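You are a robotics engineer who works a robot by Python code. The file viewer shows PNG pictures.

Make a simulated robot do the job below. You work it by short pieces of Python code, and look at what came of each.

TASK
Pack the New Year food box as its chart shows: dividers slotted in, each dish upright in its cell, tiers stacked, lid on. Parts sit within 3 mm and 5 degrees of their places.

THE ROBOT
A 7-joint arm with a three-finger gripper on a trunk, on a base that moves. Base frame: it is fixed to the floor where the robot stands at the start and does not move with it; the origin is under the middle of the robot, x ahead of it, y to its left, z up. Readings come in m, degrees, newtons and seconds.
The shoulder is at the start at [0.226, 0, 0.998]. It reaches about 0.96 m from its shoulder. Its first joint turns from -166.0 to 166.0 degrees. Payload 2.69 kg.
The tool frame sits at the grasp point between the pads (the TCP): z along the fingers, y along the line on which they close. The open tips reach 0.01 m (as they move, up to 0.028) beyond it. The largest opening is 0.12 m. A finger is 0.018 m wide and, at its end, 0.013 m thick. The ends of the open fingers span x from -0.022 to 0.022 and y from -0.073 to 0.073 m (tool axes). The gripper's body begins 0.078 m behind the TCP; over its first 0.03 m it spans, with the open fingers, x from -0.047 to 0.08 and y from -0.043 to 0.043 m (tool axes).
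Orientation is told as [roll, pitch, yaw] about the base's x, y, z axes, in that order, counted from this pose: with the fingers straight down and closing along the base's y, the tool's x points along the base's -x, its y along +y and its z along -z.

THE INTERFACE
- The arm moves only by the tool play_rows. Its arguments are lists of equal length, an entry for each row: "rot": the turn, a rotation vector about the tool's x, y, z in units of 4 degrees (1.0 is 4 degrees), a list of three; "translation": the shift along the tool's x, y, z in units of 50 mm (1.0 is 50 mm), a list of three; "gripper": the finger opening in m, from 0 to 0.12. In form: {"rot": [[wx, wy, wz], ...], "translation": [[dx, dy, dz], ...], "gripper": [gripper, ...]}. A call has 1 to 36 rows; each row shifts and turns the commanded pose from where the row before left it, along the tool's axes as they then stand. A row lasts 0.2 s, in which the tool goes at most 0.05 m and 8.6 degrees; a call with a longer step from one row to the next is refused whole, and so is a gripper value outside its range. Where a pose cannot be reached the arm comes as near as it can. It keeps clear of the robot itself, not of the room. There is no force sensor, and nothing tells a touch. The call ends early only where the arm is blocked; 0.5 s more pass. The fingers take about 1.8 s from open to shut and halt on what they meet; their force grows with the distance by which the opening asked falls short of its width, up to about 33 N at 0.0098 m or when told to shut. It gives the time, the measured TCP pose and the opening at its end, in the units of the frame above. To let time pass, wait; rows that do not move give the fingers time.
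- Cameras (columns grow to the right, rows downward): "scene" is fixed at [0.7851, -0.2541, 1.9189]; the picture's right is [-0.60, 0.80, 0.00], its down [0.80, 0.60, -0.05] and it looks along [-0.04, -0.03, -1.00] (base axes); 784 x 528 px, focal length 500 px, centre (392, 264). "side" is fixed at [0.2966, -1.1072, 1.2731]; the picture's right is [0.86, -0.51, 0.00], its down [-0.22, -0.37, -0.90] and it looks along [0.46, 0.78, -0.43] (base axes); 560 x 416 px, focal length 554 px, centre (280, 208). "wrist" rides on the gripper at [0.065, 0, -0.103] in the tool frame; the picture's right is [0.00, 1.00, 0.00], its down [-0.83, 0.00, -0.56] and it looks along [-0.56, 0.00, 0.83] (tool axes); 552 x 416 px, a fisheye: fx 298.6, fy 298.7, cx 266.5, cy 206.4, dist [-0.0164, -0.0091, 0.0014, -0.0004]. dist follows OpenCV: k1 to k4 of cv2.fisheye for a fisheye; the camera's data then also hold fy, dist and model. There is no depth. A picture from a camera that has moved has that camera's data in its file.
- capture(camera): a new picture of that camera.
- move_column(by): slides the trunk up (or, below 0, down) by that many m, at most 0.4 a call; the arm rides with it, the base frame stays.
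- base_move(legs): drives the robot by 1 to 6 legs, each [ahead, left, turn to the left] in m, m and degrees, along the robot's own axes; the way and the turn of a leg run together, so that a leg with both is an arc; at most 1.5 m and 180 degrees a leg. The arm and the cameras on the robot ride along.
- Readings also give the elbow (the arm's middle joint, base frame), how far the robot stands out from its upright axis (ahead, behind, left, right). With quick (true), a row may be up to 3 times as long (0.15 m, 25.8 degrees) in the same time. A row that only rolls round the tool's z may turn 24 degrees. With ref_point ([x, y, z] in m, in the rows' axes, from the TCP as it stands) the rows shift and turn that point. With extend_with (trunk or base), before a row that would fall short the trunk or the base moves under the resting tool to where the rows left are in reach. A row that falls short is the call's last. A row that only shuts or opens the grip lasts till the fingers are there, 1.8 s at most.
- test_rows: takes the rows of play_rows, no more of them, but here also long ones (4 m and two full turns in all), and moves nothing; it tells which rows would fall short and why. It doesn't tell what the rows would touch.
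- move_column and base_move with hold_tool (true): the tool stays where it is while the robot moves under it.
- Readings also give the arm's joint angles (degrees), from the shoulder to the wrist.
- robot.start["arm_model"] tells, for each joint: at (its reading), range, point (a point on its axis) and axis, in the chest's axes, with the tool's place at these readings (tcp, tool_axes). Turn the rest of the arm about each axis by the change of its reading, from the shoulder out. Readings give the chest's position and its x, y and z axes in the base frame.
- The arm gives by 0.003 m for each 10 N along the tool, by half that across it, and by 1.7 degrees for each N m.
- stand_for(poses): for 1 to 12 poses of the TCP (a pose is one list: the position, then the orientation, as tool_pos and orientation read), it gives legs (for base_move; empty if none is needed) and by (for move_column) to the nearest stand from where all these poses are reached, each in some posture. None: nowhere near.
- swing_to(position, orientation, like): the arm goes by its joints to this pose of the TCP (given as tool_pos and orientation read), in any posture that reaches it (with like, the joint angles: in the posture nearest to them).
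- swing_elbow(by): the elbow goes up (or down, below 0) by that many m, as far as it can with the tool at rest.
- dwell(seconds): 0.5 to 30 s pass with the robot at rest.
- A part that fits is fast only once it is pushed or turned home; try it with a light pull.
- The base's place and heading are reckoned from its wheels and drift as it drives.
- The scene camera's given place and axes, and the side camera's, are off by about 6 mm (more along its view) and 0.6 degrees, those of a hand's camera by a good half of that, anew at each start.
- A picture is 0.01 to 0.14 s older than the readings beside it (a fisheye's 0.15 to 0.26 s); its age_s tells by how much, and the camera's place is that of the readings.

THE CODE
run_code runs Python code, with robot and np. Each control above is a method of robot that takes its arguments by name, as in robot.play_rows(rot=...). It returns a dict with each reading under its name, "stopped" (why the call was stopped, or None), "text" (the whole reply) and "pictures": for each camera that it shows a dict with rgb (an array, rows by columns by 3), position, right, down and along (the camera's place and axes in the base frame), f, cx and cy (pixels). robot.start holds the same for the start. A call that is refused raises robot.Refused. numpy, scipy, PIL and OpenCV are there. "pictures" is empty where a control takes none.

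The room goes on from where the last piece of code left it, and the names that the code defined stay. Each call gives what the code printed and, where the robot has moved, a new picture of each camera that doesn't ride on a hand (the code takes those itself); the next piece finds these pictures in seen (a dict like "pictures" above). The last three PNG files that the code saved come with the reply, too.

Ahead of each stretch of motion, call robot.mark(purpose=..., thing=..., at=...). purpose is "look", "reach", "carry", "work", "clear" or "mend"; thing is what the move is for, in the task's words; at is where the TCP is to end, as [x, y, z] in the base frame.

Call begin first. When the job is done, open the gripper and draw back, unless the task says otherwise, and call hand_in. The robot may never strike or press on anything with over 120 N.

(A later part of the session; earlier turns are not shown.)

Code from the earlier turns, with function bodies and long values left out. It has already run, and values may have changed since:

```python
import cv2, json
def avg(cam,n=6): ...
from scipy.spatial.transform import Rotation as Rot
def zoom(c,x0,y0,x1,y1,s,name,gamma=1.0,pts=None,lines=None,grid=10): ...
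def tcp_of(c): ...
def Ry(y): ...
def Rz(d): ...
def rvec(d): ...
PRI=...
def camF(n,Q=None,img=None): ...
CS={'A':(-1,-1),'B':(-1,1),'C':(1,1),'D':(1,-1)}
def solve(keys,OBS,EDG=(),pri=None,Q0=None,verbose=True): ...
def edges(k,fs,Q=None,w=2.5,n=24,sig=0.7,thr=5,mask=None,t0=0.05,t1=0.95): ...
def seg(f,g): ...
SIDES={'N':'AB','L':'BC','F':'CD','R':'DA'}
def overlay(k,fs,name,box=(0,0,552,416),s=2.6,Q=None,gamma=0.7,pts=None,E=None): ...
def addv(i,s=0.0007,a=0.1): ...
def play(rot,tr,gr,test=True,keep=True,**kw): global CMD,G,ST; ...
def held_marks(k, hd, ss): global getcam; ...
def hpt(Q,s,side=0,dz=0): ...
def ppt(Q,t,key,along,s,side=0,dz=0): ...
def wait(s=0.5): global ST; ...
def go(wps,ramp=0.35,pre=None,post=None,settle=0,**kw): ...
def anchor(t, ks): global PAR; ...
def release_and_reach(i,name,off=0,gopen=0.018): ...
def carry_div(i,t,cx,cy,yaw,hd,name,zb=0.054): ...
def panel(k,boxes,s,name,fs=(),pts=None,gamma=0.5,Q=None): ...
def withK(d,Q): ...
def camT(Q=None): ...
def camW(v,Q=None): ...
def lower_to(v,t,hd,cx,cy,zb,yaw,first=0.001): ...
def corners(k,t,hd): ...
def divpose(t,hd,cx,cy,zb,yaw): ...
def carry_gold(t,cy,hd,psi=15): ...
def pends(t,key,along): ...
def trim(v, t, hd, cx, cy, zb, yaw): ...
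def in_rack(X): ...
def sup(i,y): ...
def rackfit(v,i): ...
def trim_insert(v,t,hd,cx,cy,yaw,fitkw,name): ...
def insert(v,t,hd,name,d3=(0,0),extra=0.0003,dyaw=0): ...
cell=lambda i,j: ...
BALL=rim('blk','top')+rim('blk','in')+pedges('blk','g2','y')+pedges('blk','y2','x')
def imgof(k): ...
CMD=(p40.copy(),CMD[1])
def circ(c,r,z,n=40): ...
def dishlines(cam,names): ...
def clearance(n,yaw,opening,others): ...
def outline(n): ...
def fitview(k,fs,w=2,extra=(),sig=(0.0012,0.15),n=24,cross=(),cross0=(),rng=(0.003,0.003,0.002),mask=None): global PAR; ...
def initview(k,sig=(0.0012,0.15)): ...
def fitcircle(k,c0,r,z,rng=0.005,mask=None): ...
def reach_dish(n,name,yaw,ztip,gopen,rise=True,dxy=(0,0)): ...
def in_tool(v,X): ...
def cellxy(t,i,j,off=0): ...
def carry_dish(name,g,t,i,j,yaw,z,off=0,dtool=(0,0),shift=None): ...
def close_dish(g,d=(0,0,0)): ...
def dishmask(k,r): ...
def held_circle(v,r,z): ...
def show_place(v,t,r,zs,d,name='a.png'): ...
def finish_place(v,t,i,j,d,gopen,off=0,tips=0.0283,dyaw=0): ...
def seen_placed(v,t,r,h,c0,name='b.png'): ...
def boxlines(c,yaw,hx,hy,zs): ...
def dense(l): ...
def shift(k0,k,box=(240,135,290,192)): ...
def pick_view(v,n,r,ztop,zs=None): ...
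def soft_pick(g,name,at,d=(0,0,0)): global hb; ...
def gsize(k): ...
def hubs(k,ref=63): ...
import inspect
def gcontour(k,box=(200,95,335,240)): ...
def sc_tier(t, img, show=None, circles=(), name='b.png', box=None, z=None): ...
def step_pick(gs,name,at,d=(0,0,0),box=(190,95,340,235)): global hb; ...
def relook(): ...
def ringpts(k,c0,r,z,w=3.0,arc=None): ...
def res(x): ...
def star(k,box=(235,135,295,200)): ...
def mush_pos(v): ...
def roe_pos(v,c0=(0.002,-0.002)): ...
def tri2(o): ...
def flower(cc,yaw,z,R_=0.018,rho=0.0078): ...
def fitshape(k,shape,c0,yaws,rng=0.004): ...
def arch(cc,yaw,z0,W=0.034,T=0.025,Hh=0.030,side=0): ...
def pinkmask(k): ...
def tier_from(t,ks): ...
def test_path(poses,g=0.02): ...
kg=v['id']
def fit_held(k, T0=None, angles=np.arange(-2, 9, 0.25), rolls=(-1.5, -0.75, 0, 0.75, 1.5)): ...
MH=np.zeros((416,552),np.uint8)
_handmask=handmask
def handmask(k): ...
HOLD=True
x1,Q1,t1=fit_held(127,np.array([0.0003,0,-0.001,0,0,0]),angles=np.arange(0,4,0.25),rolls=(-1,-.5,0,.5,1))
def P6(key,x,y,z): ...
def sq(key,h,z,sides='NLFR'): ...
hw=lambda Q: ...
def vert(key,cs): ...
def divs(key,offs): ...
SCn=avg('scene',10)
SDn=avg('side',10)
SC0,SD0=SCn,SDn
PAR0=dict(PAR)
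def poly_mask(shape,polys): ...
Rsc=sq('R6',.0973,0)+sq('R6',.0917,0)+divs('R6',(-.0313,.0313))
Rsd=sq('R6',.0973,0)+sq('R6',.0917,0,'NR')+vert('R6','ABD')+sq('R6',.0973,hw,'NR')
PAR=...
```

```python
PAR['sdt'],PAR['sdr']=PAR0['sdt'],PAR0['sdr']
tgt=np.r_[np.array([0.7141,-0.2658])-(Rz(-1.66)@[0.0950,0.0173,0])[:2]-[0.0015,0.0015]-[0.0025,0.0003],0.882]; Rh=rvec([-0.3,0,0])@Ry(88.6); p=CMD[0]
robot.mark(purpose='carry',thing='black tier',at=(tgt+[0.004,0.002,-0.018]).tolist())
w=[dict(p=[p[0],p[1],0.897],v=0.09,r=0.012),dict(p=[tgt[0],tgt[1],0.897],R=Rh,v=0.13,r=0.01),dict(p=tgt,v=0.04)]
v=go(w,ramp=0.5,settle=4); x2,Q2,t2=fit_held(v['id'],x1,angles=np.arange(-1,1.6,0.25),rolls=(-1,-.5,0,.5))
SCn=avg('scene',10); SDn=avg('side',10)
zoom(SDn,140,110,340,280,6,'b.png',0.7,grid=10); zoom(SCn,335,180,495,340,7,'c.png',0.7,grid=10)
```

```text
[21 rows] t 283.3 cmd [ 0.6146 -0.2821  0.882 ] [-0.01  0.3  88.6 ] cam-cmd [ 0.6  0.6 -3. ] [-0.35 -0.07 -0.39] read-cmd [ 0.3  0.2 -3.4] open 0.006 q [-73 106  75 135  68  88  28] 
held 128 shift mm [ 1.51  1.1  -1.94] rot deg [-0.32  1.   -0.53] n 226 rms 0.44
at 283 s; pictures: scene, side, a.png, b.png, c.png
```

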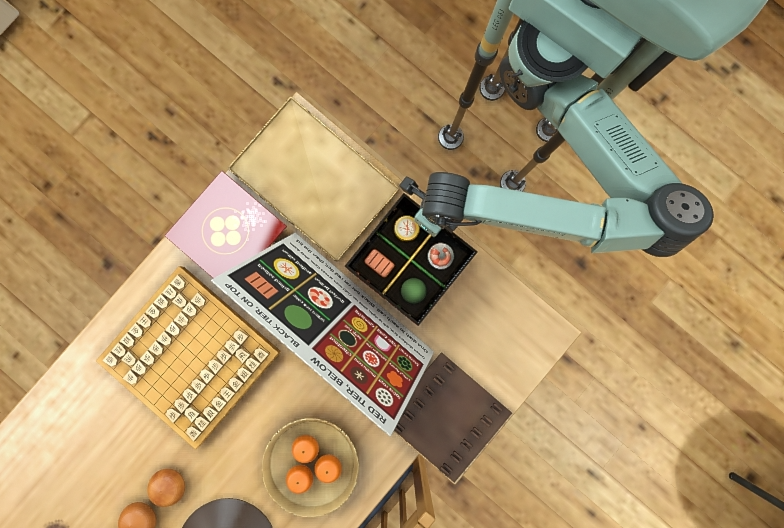

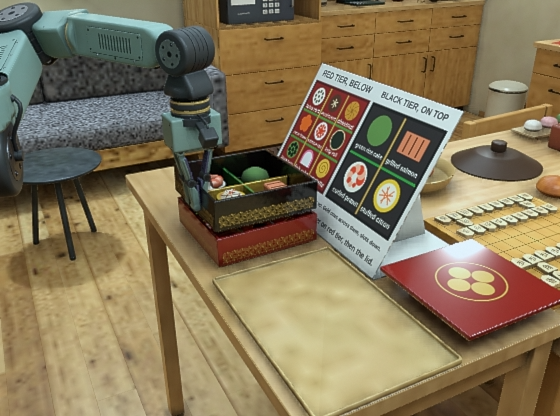

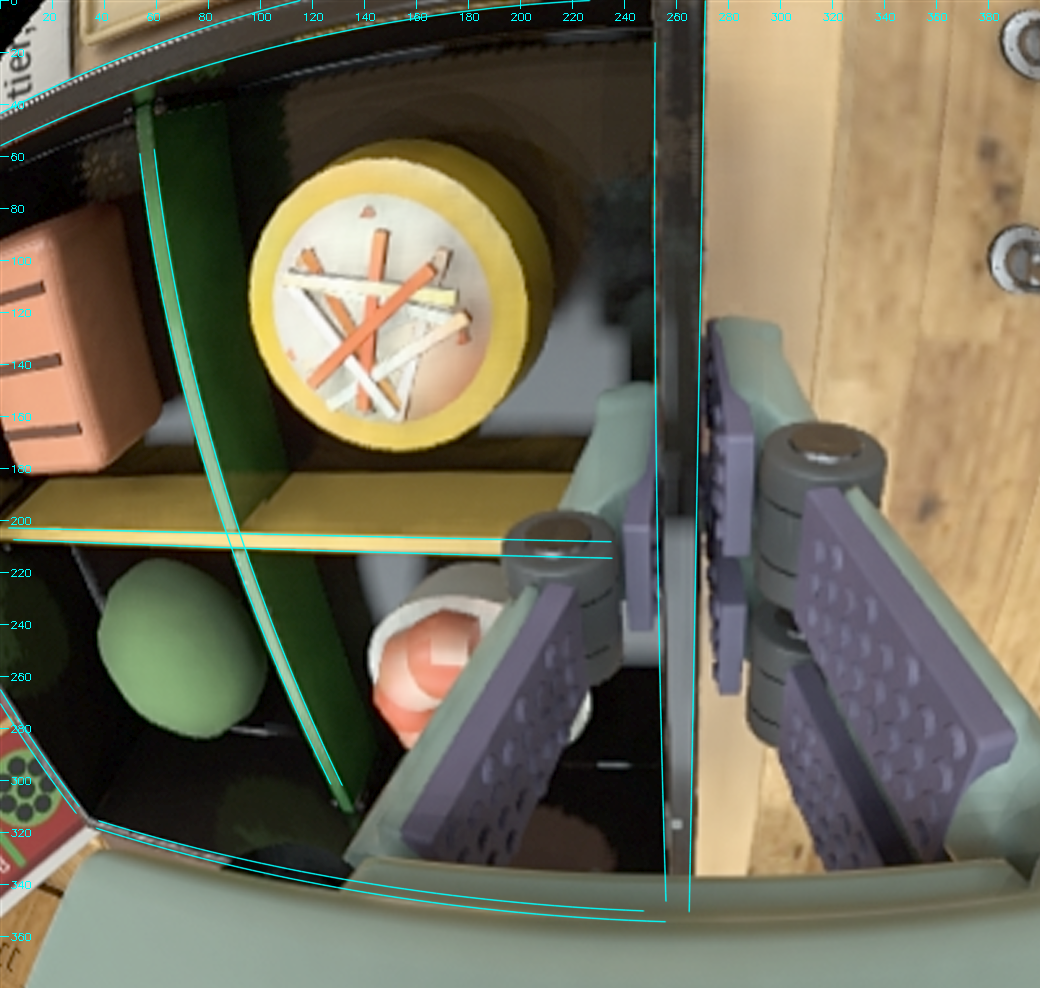

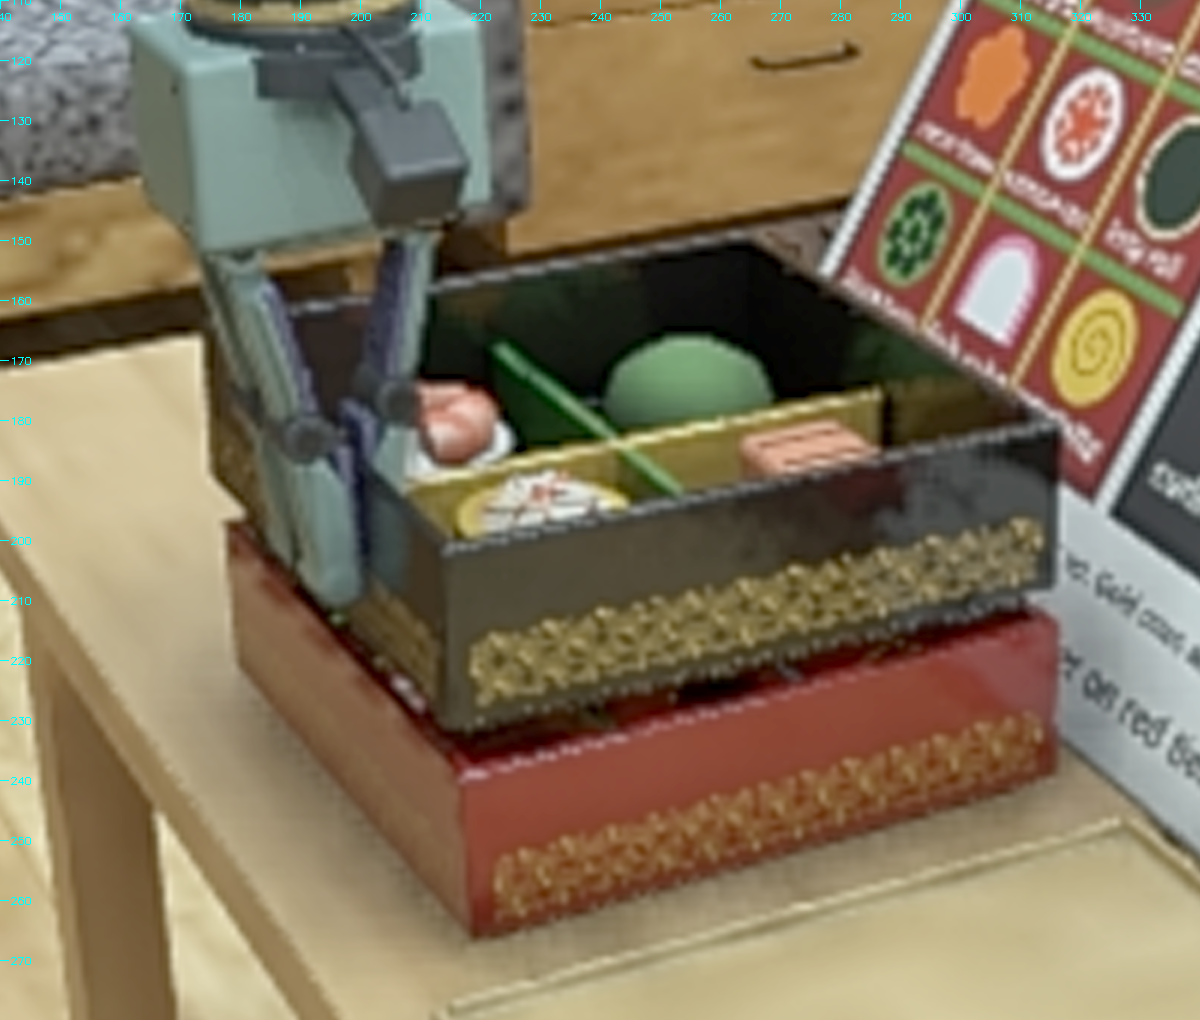

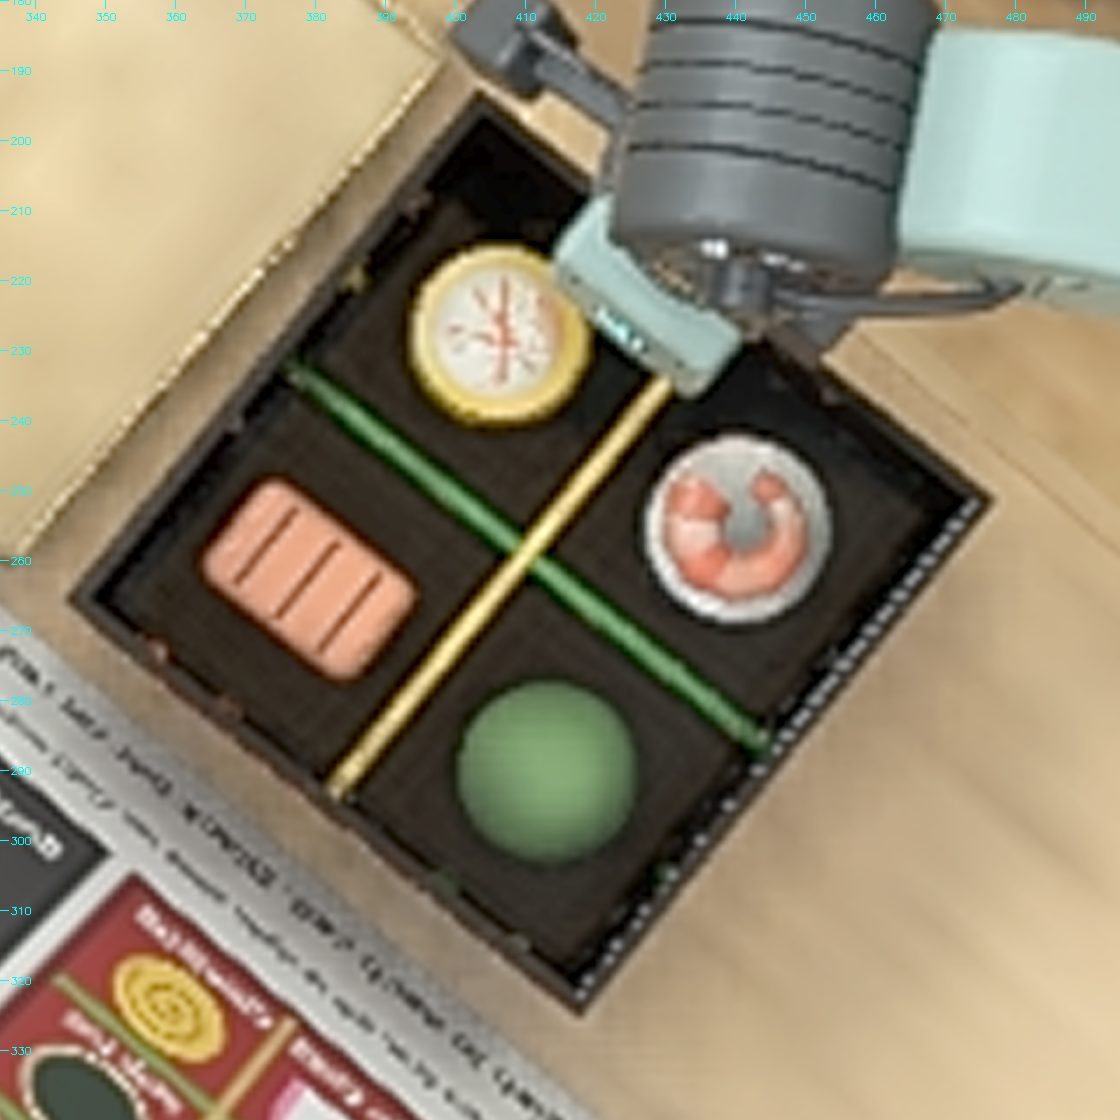

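```python
SC1,SD1=SCn,SDn
Bsc=sq('B6',.0973,0)+divs('B6',(0,)); Rsc=sq('R6',.0973,0)+divs('R6',(-.0313,.0313))
Bsd=sq('B6',.0973,0)+vert('B6','ABD')+sq('B6',.0973,hw,'R')+divs('B6',(0,))[1::2]
Rsd0=sq('R6',.0973,0)+vert('R6','ABD')+divs('R6',(-.0313,.0313))[1::2]; Rsd1=vert('R6','ABD')+sq('R6',.0973,0,'R')
msc=poly_mask((528,784),[[(398,175),(470,175),(470,235),(452,236),(434,240),(410,218)]])
msd=poly_mask((416,560),[[(160,100),(224,100),(224,150),(213,160),(212,200),(202,214),(188,214),(176,165)]])
PAR['Sg']=np.zeros(1)
def fit_stack(b0,tilt=(-0.6,0.9),ts=0.4,zs=0.003,show=True,sdw=1.0):
    global PAR,SCn,SDn
    PAR['B6']=np.array(b0,float); pri=dict(PRI)
    pri.update(sct=(PAR0['sct'],np.array([.003,.003,.0005])),scr=(PAR0['scr'],np.array([.01,.01,.3])),sdt=(PAR0['sdt'],0.003),sdr=(PAR0['sdr'],0.1),B6=(np.r_[b0[:3],tilt,b0[5]],np.array([.01,.01,zs,ts,ts,2])))
    for it,w in enumerate((2.5,2,1.5,1.2,1.2)):
        SCn,SDn=SC0,SD0; E=edges('sc',Rsc,w=min(w,1.3),n=20,sig=0.3)+edges('sd',Rsd0,w=min(w,1.5),n=14,sig=0.4*sdw)
        SCn,SDn=SC1,SD1; E+=edges('sc',Bsc[:4],w=w,n=30,sig=0.3,mask=msc)+edges('sc',Bsc[4:],w=1.0,n=20,sig=0.3,mask=msc)*(it>1)+edges('sd',Bsd[:8],w=w,n=14,sig=0.4*sdw,mask=msd)+edges('sd',Rsd1[:3],w=1.5,n=10,sig=0.4*sdw,mask=msd)
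        PAR=solve(['sct','scr','sdt','sdr','hw','B6'],[],E,pri=pri,verbose=False)
    b=PAR['B6']; r=PAR['R6']; o=[]
    for c in 'ABCD':
        X=P6('B6',CS[c][0]*.0973,CS[c][1]*.0973,hw)(PAR)-P6('R6',CS[c][0]*.0973,CS[c][1]*.0973,0)(PAR); o.append(Rz(-r[5])@X*1000)
    print('B6',b.round(4),'hw',PAR['hw'].round(4)); print('corner offsets near-right, near-left, far-left, far-right\n',np.round(o,1),'mean',np.mean(o,0).round(2),'dyaw',round(b[5]-r[5],2))
    if show: overlay('sd',Bsd+Rsd1,'b.png',box=(160,130,330,275),s=7); overlay('sc',Bsc,'c.png',box=(335,180,495,340),s=7)
    return np.array(o)
o=fit_stack([0.7115,-0.2665,0.8185+0.054+0.015,-0.6,0.9,-1.9],ts=0.5)
p,R=tcp_of(v['cam']); print('by arm: rim centre',(p+R@t2).round(4),Rot.from_matrix(R@Q2).as_euler('xyz',degrees=True).round(2))
```

```text
B6 [ 0.7121 -0.2681  0.8842 -1.5288  1.4831 -1.6642] hw [0.0497]
corner offsets near-right, near-left, far-left, far-right
 [[-3.2 -3.6 21.2]
 [-3.2 -3.7 16. ]
 [-3.3 -3.8 10.9]
 [-3.2 -3.7 16.1]] mean [-3.22 -3.69 16.05] dyaw -0.0
by arm: rim centre [ 0.712  -0.2674  0.8872] [-0.97  0.91 -2.34]
at 283 s; pictures: b.png, c.png
```

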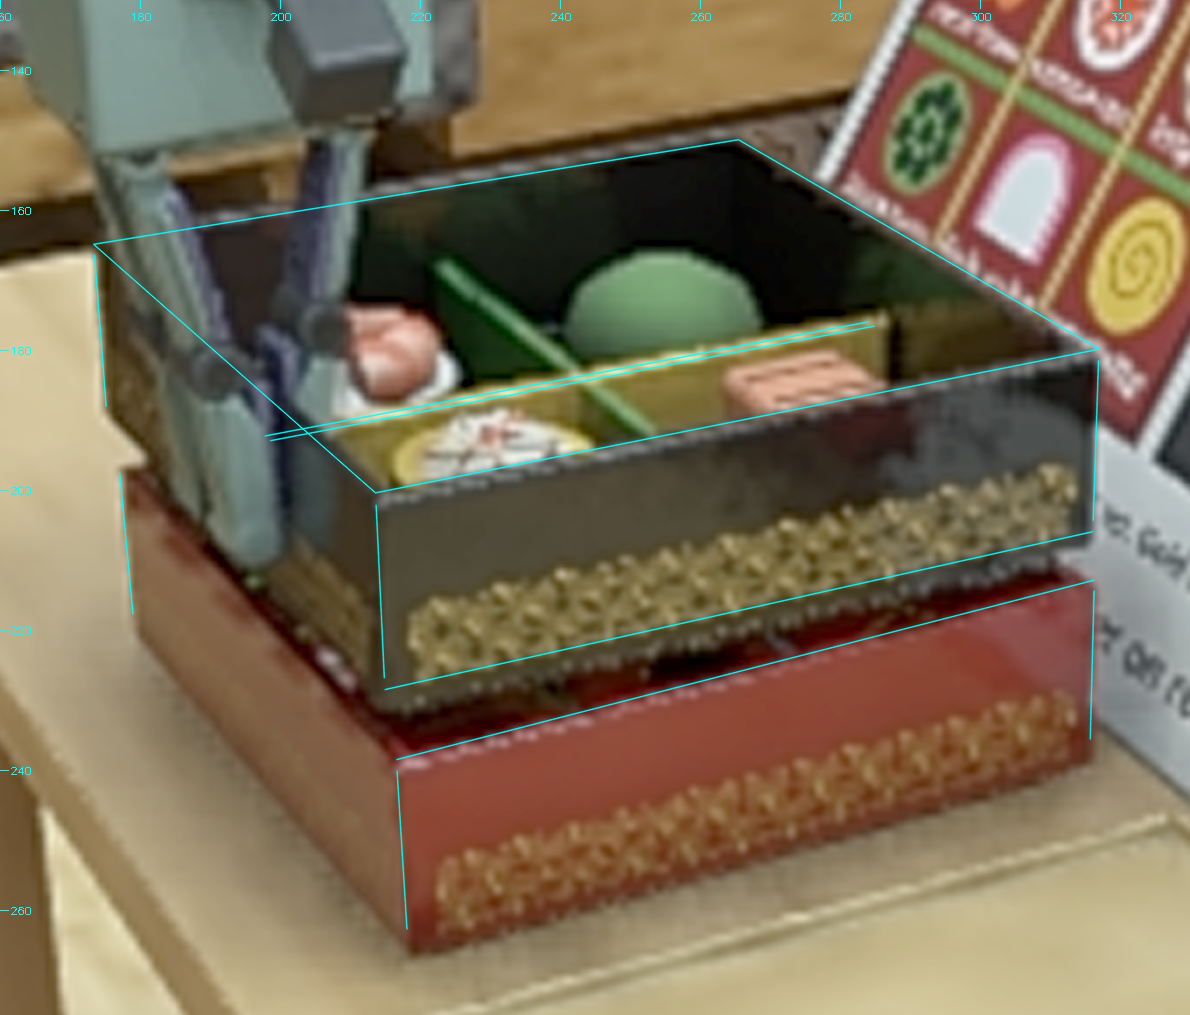

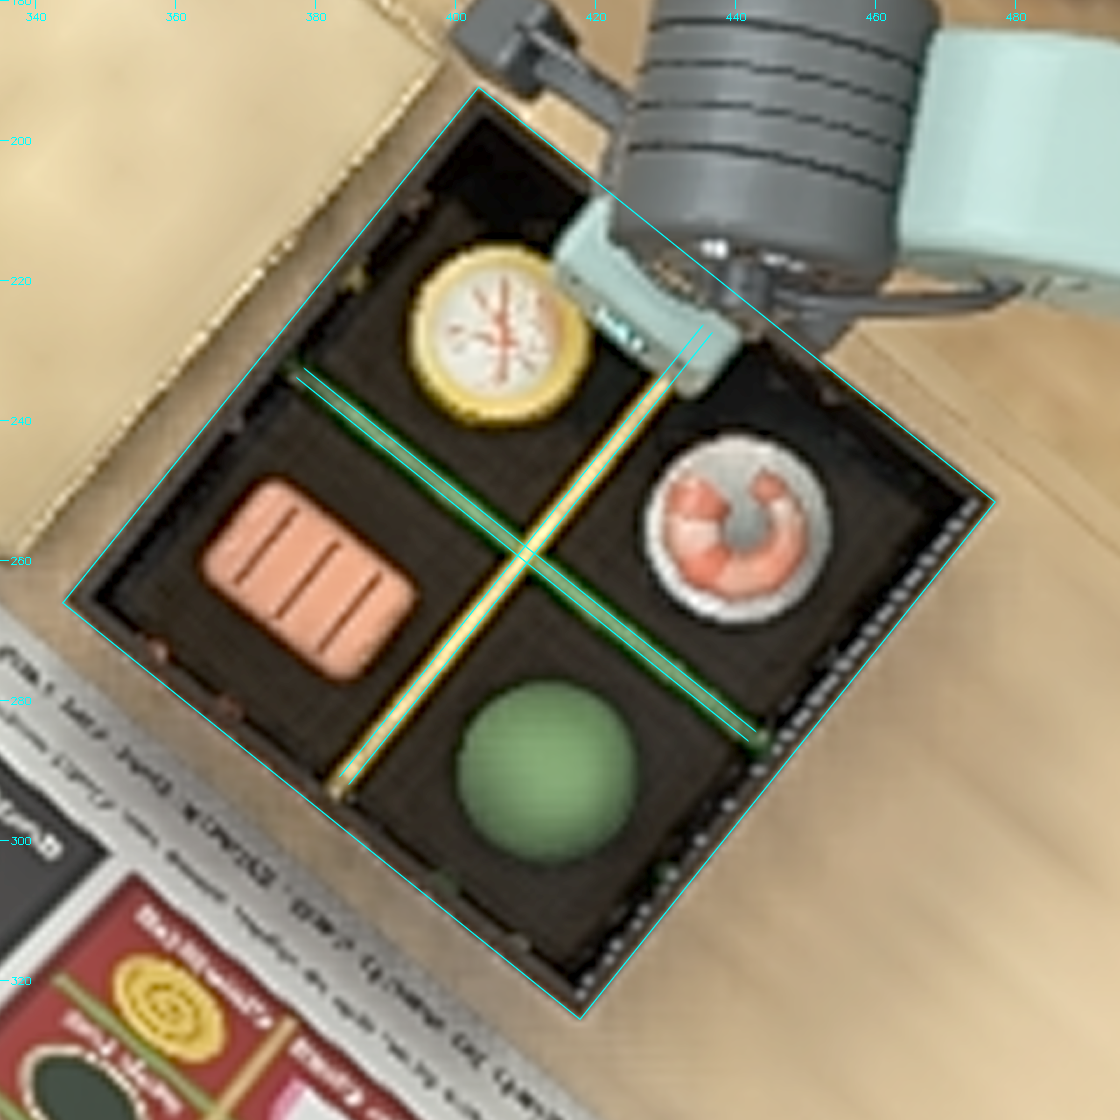

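```python
p=CMD[0].copy(); Zr=Rz(-1.66)
def at(dx,dy,z): q=p+Zr@[dx/1000,dy/1000,0]; q[2]=z; return q
w=[dict(p=at(1.3,1.4,0.8745),v=0.025,r=0.0005),dict(p=at(3.1,3.1,0.8730),v=0.006,r=0.0005),dict(p=at(2.8,2.9,0.8648),R=Ry(88.65),v=0.015)]
v=go(w,ramp=0.2,settle=3); x3,Q3,t3=fit_held(v['id'],x1,angles=np.arange(-3,1.1,0.25),rolls=(-1,-.5,0,.5,1,1.5))
SC1=avg('scene',10); SD1=avg('side',10)
Bsd=sq('B6',.0973,0)+vert('B6','ABD')+[seg(P6('B6',-.0973,-.0973,-0.1),P6('B6',-.0973,-.0972,-0.1))][:0]; PAR['hw']=np.array([0.054]); PRI['hw']=([0.054],1e-5)
msd=poly_mask((416,560),[[(160,100),(226,100),(226,160),(215,170),(214,210),(204,224),(188,224),(177,175)]])
o=fit_stack([0.7141,-0.2658,0.8185+0.054,0,0,-1.7],tilt=(0,0),ts=1.0)
zoom(SD1,160,130,330,275,7,'b.png',0.7,grid=10)
```

```text
[11 rows] t 285.6 cmd [ 0.6175 -0.2793  0.8648] [-0.    0.   88.65] cam-cmd [ 1.5 -0.  -2. ] [-0.36 -0.97 -0.34] read-cmd [ 1.3  0.6 -4.2] open 0.006 q [-73 105  78 136  72  86  28] 
held 129 shift mm [ 1.38  1.   -1.85] rot deg [-0.29  0.58 -0.46] n 219 rms 0.46
B6 [ 0.7143 -0.2652  0.8705 -1.4163 -0.0562 -1.658 ] hw [0.054]
corner offsets near-right, near-left, far-left, far-right
 [[ 0.2 -0.7  0.3]
 [ 0.2 -0.7 -4.5]
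 [ 0.2 -0.7 -4.3]
 [ 0.2 -0.7  0.5]] mean [ 0.19 -0.69 -2.  ] dyaw 0.0
at 286 s; pictures: scene, side, a.png, c.png, b.png
```

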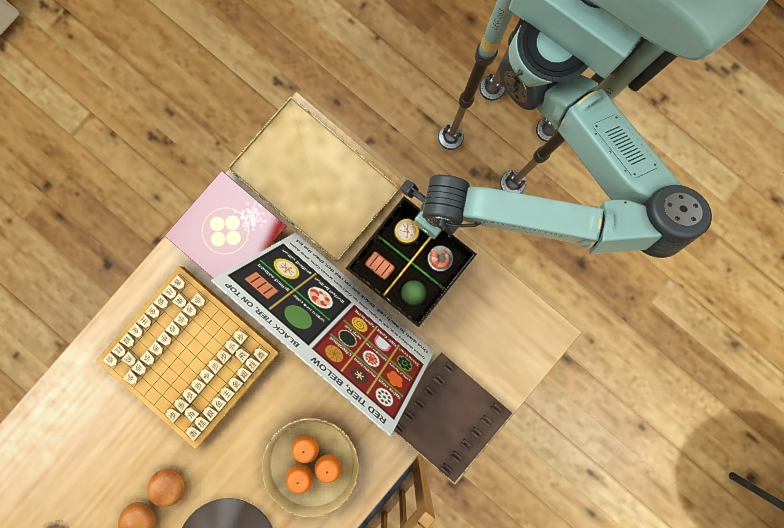

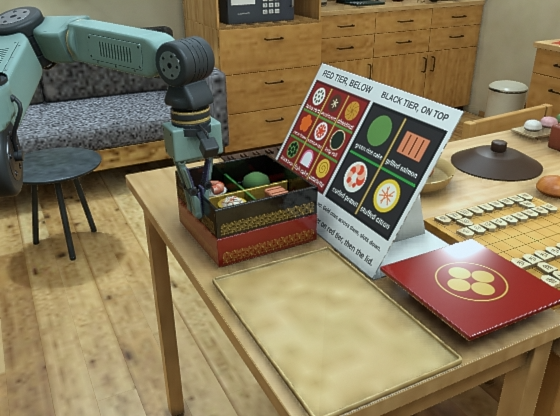

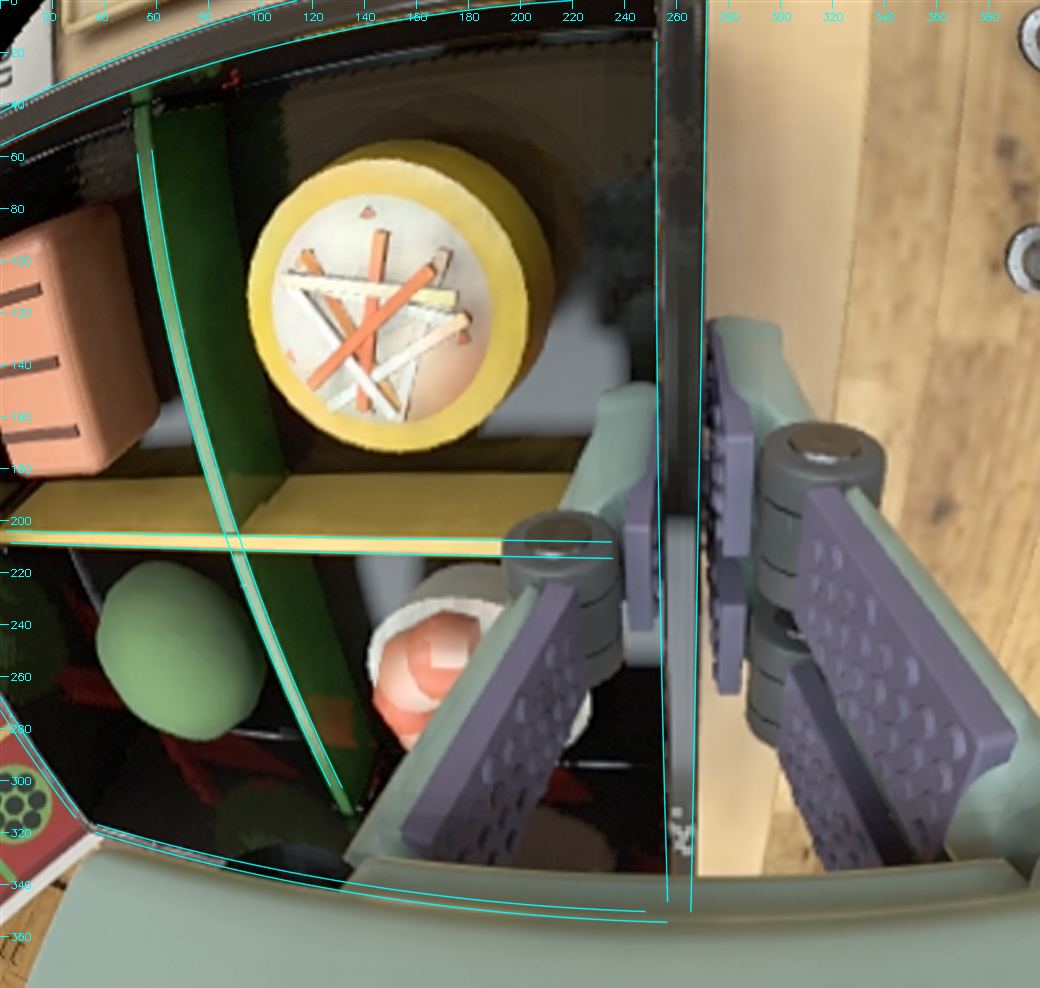

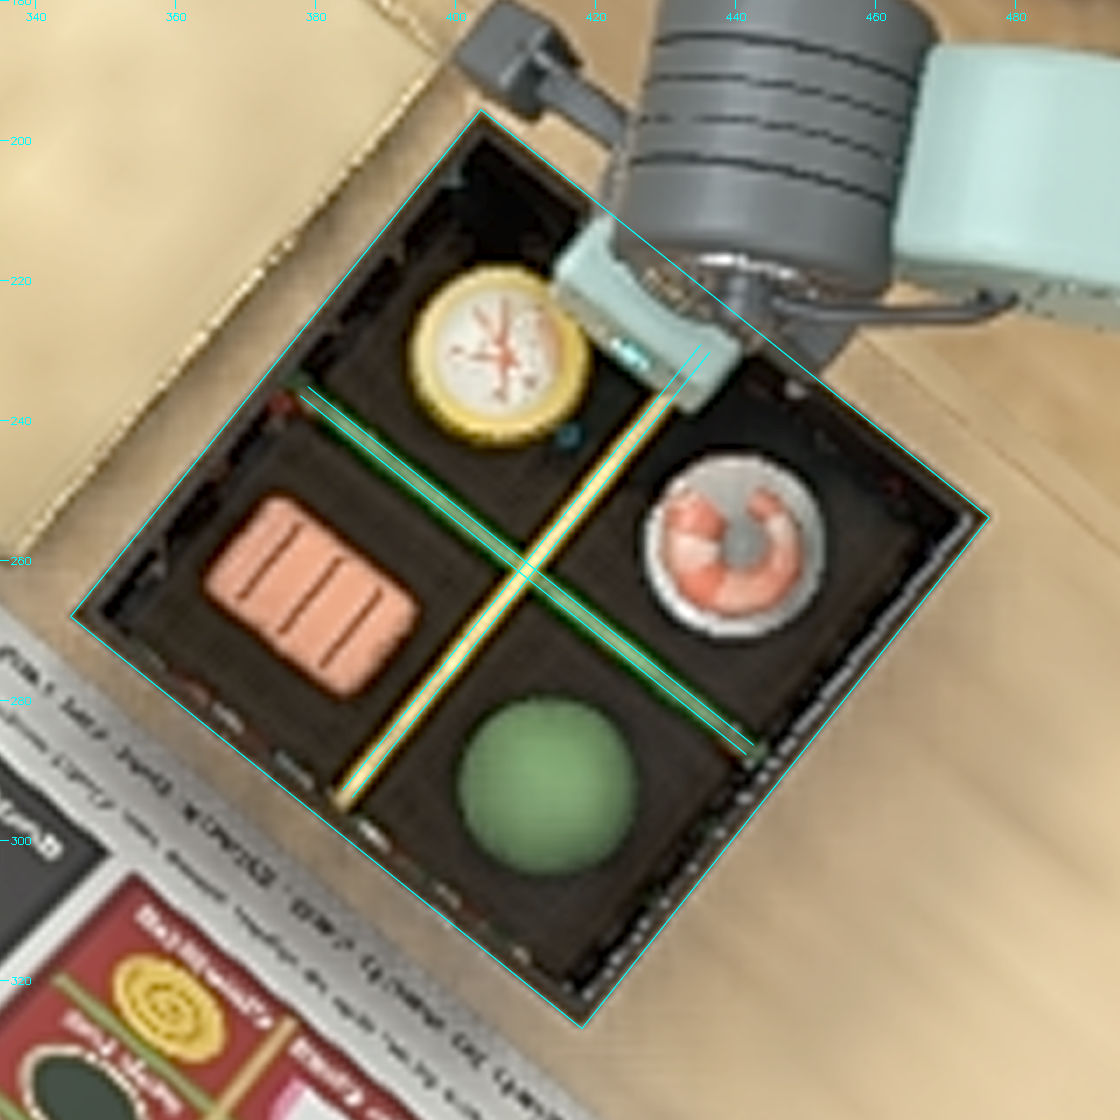

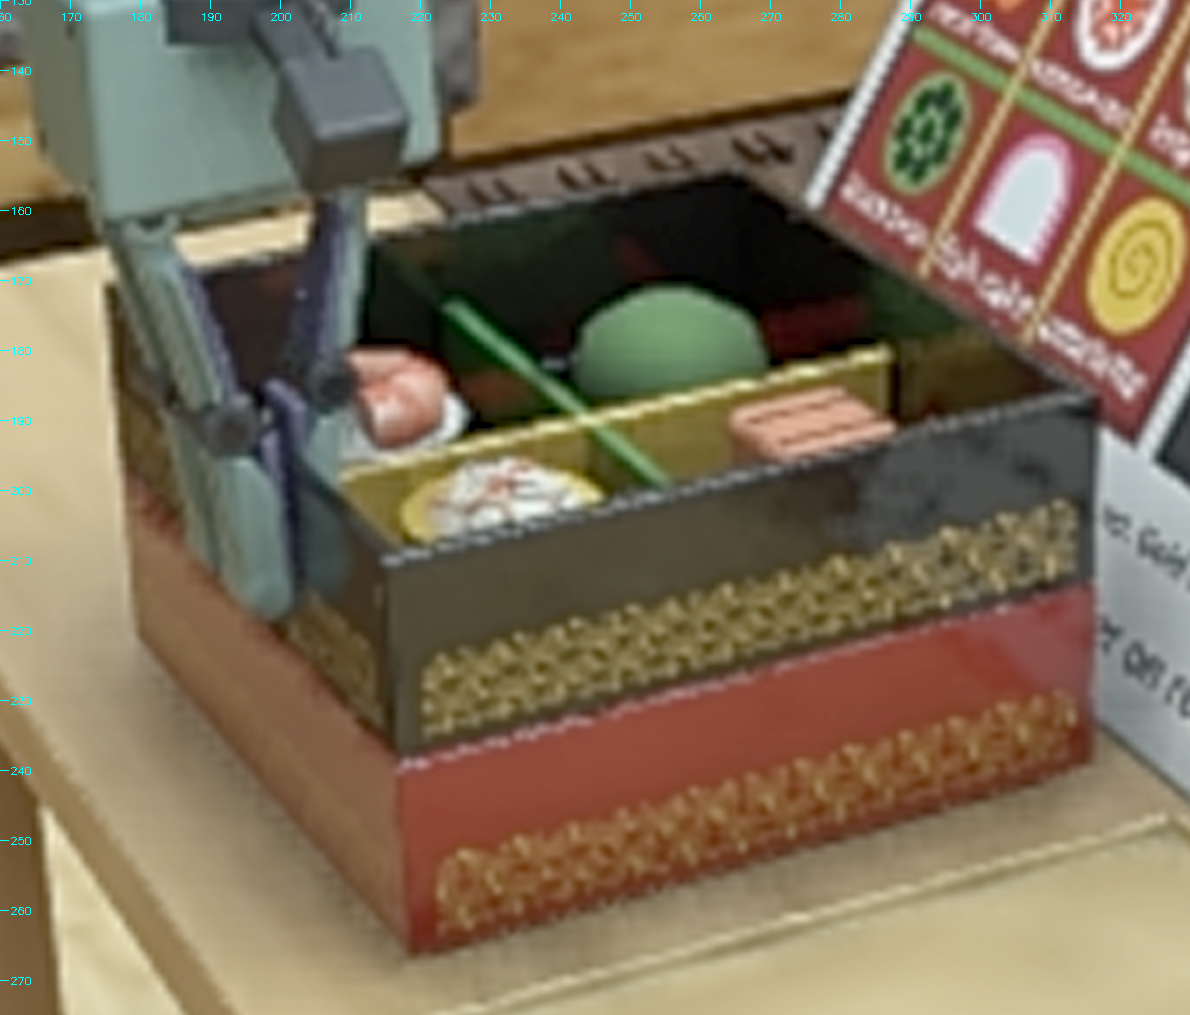

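```python
robot.mark(purpose='clear',thing='black tier',at=[CMD[0][0],CMD[0][1],0.95])
v=play([[0,0,0]]*3,[[0,0,0]]*3,[0.020]*3,test=False); HOLD=False
x4,Q4,t4=fit_held(v['id'],x3,angles=np.arange(-1,1.1,0.25),rolls=(-.5,0,.5,1))
p,R=tcp_of(v['cam']); print('by arm: rim centre',(p+R@t4).round(4),Rot.from_matrix(R@Q4).as_euler('xyz',degrees=True).round(2))
SC1=avg('scene',10); SD1=avg('side',10); o=fit_stack([0.7141,-0.2658,0.8185+0.054,0,0,-1.7],tilt=(0,0),ts=1.0,show=False)
zoom(SD1,160,130,330,275,7,'b.png',0.7,grid=10); zoom(SD1,360,200,560,400,6,'c.png',0.6,grid=10)
```

```text
[3 rows] t 286.6 cmd [ 0.6175 -0.2793  0.8648] [-0.    0.   88.65] cam-cmd [ 1.6  1.  -2.9] [-0.23 -0.36 -0.33] read-cmd [ 1.7  1.2 -4.5] open 0.0198 q [-73 105  78 136  71  87  28] 
held 130 shift mm [ 0.83  0.59 -0.11] rot deg [-0.47  0.1  -0.35] n 197 rms 0.52
by arm: rim centre [ 0.7148 -0.2641  0.874 ] [-0.69 -0.27 -2.04]
B6 [ 0.7141 -0.2652  0.8702 -1.4805 -0.3871 -1.6329] hw [0.054]
corner offsets near-right, near-left, far-left, far-right
 [[ 0.4 -0.8 -0.4]
 [ 0.3 -0.8 -5.4]
 [ 0.3 -0.7 -4.1]
 [ 0.4 -0.7  0.9]] mean [ 0.38 -0.75 -2.27] dyaw 0.03
at 287 s; pictures: scene, side, a.png, b.png, c.png
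```

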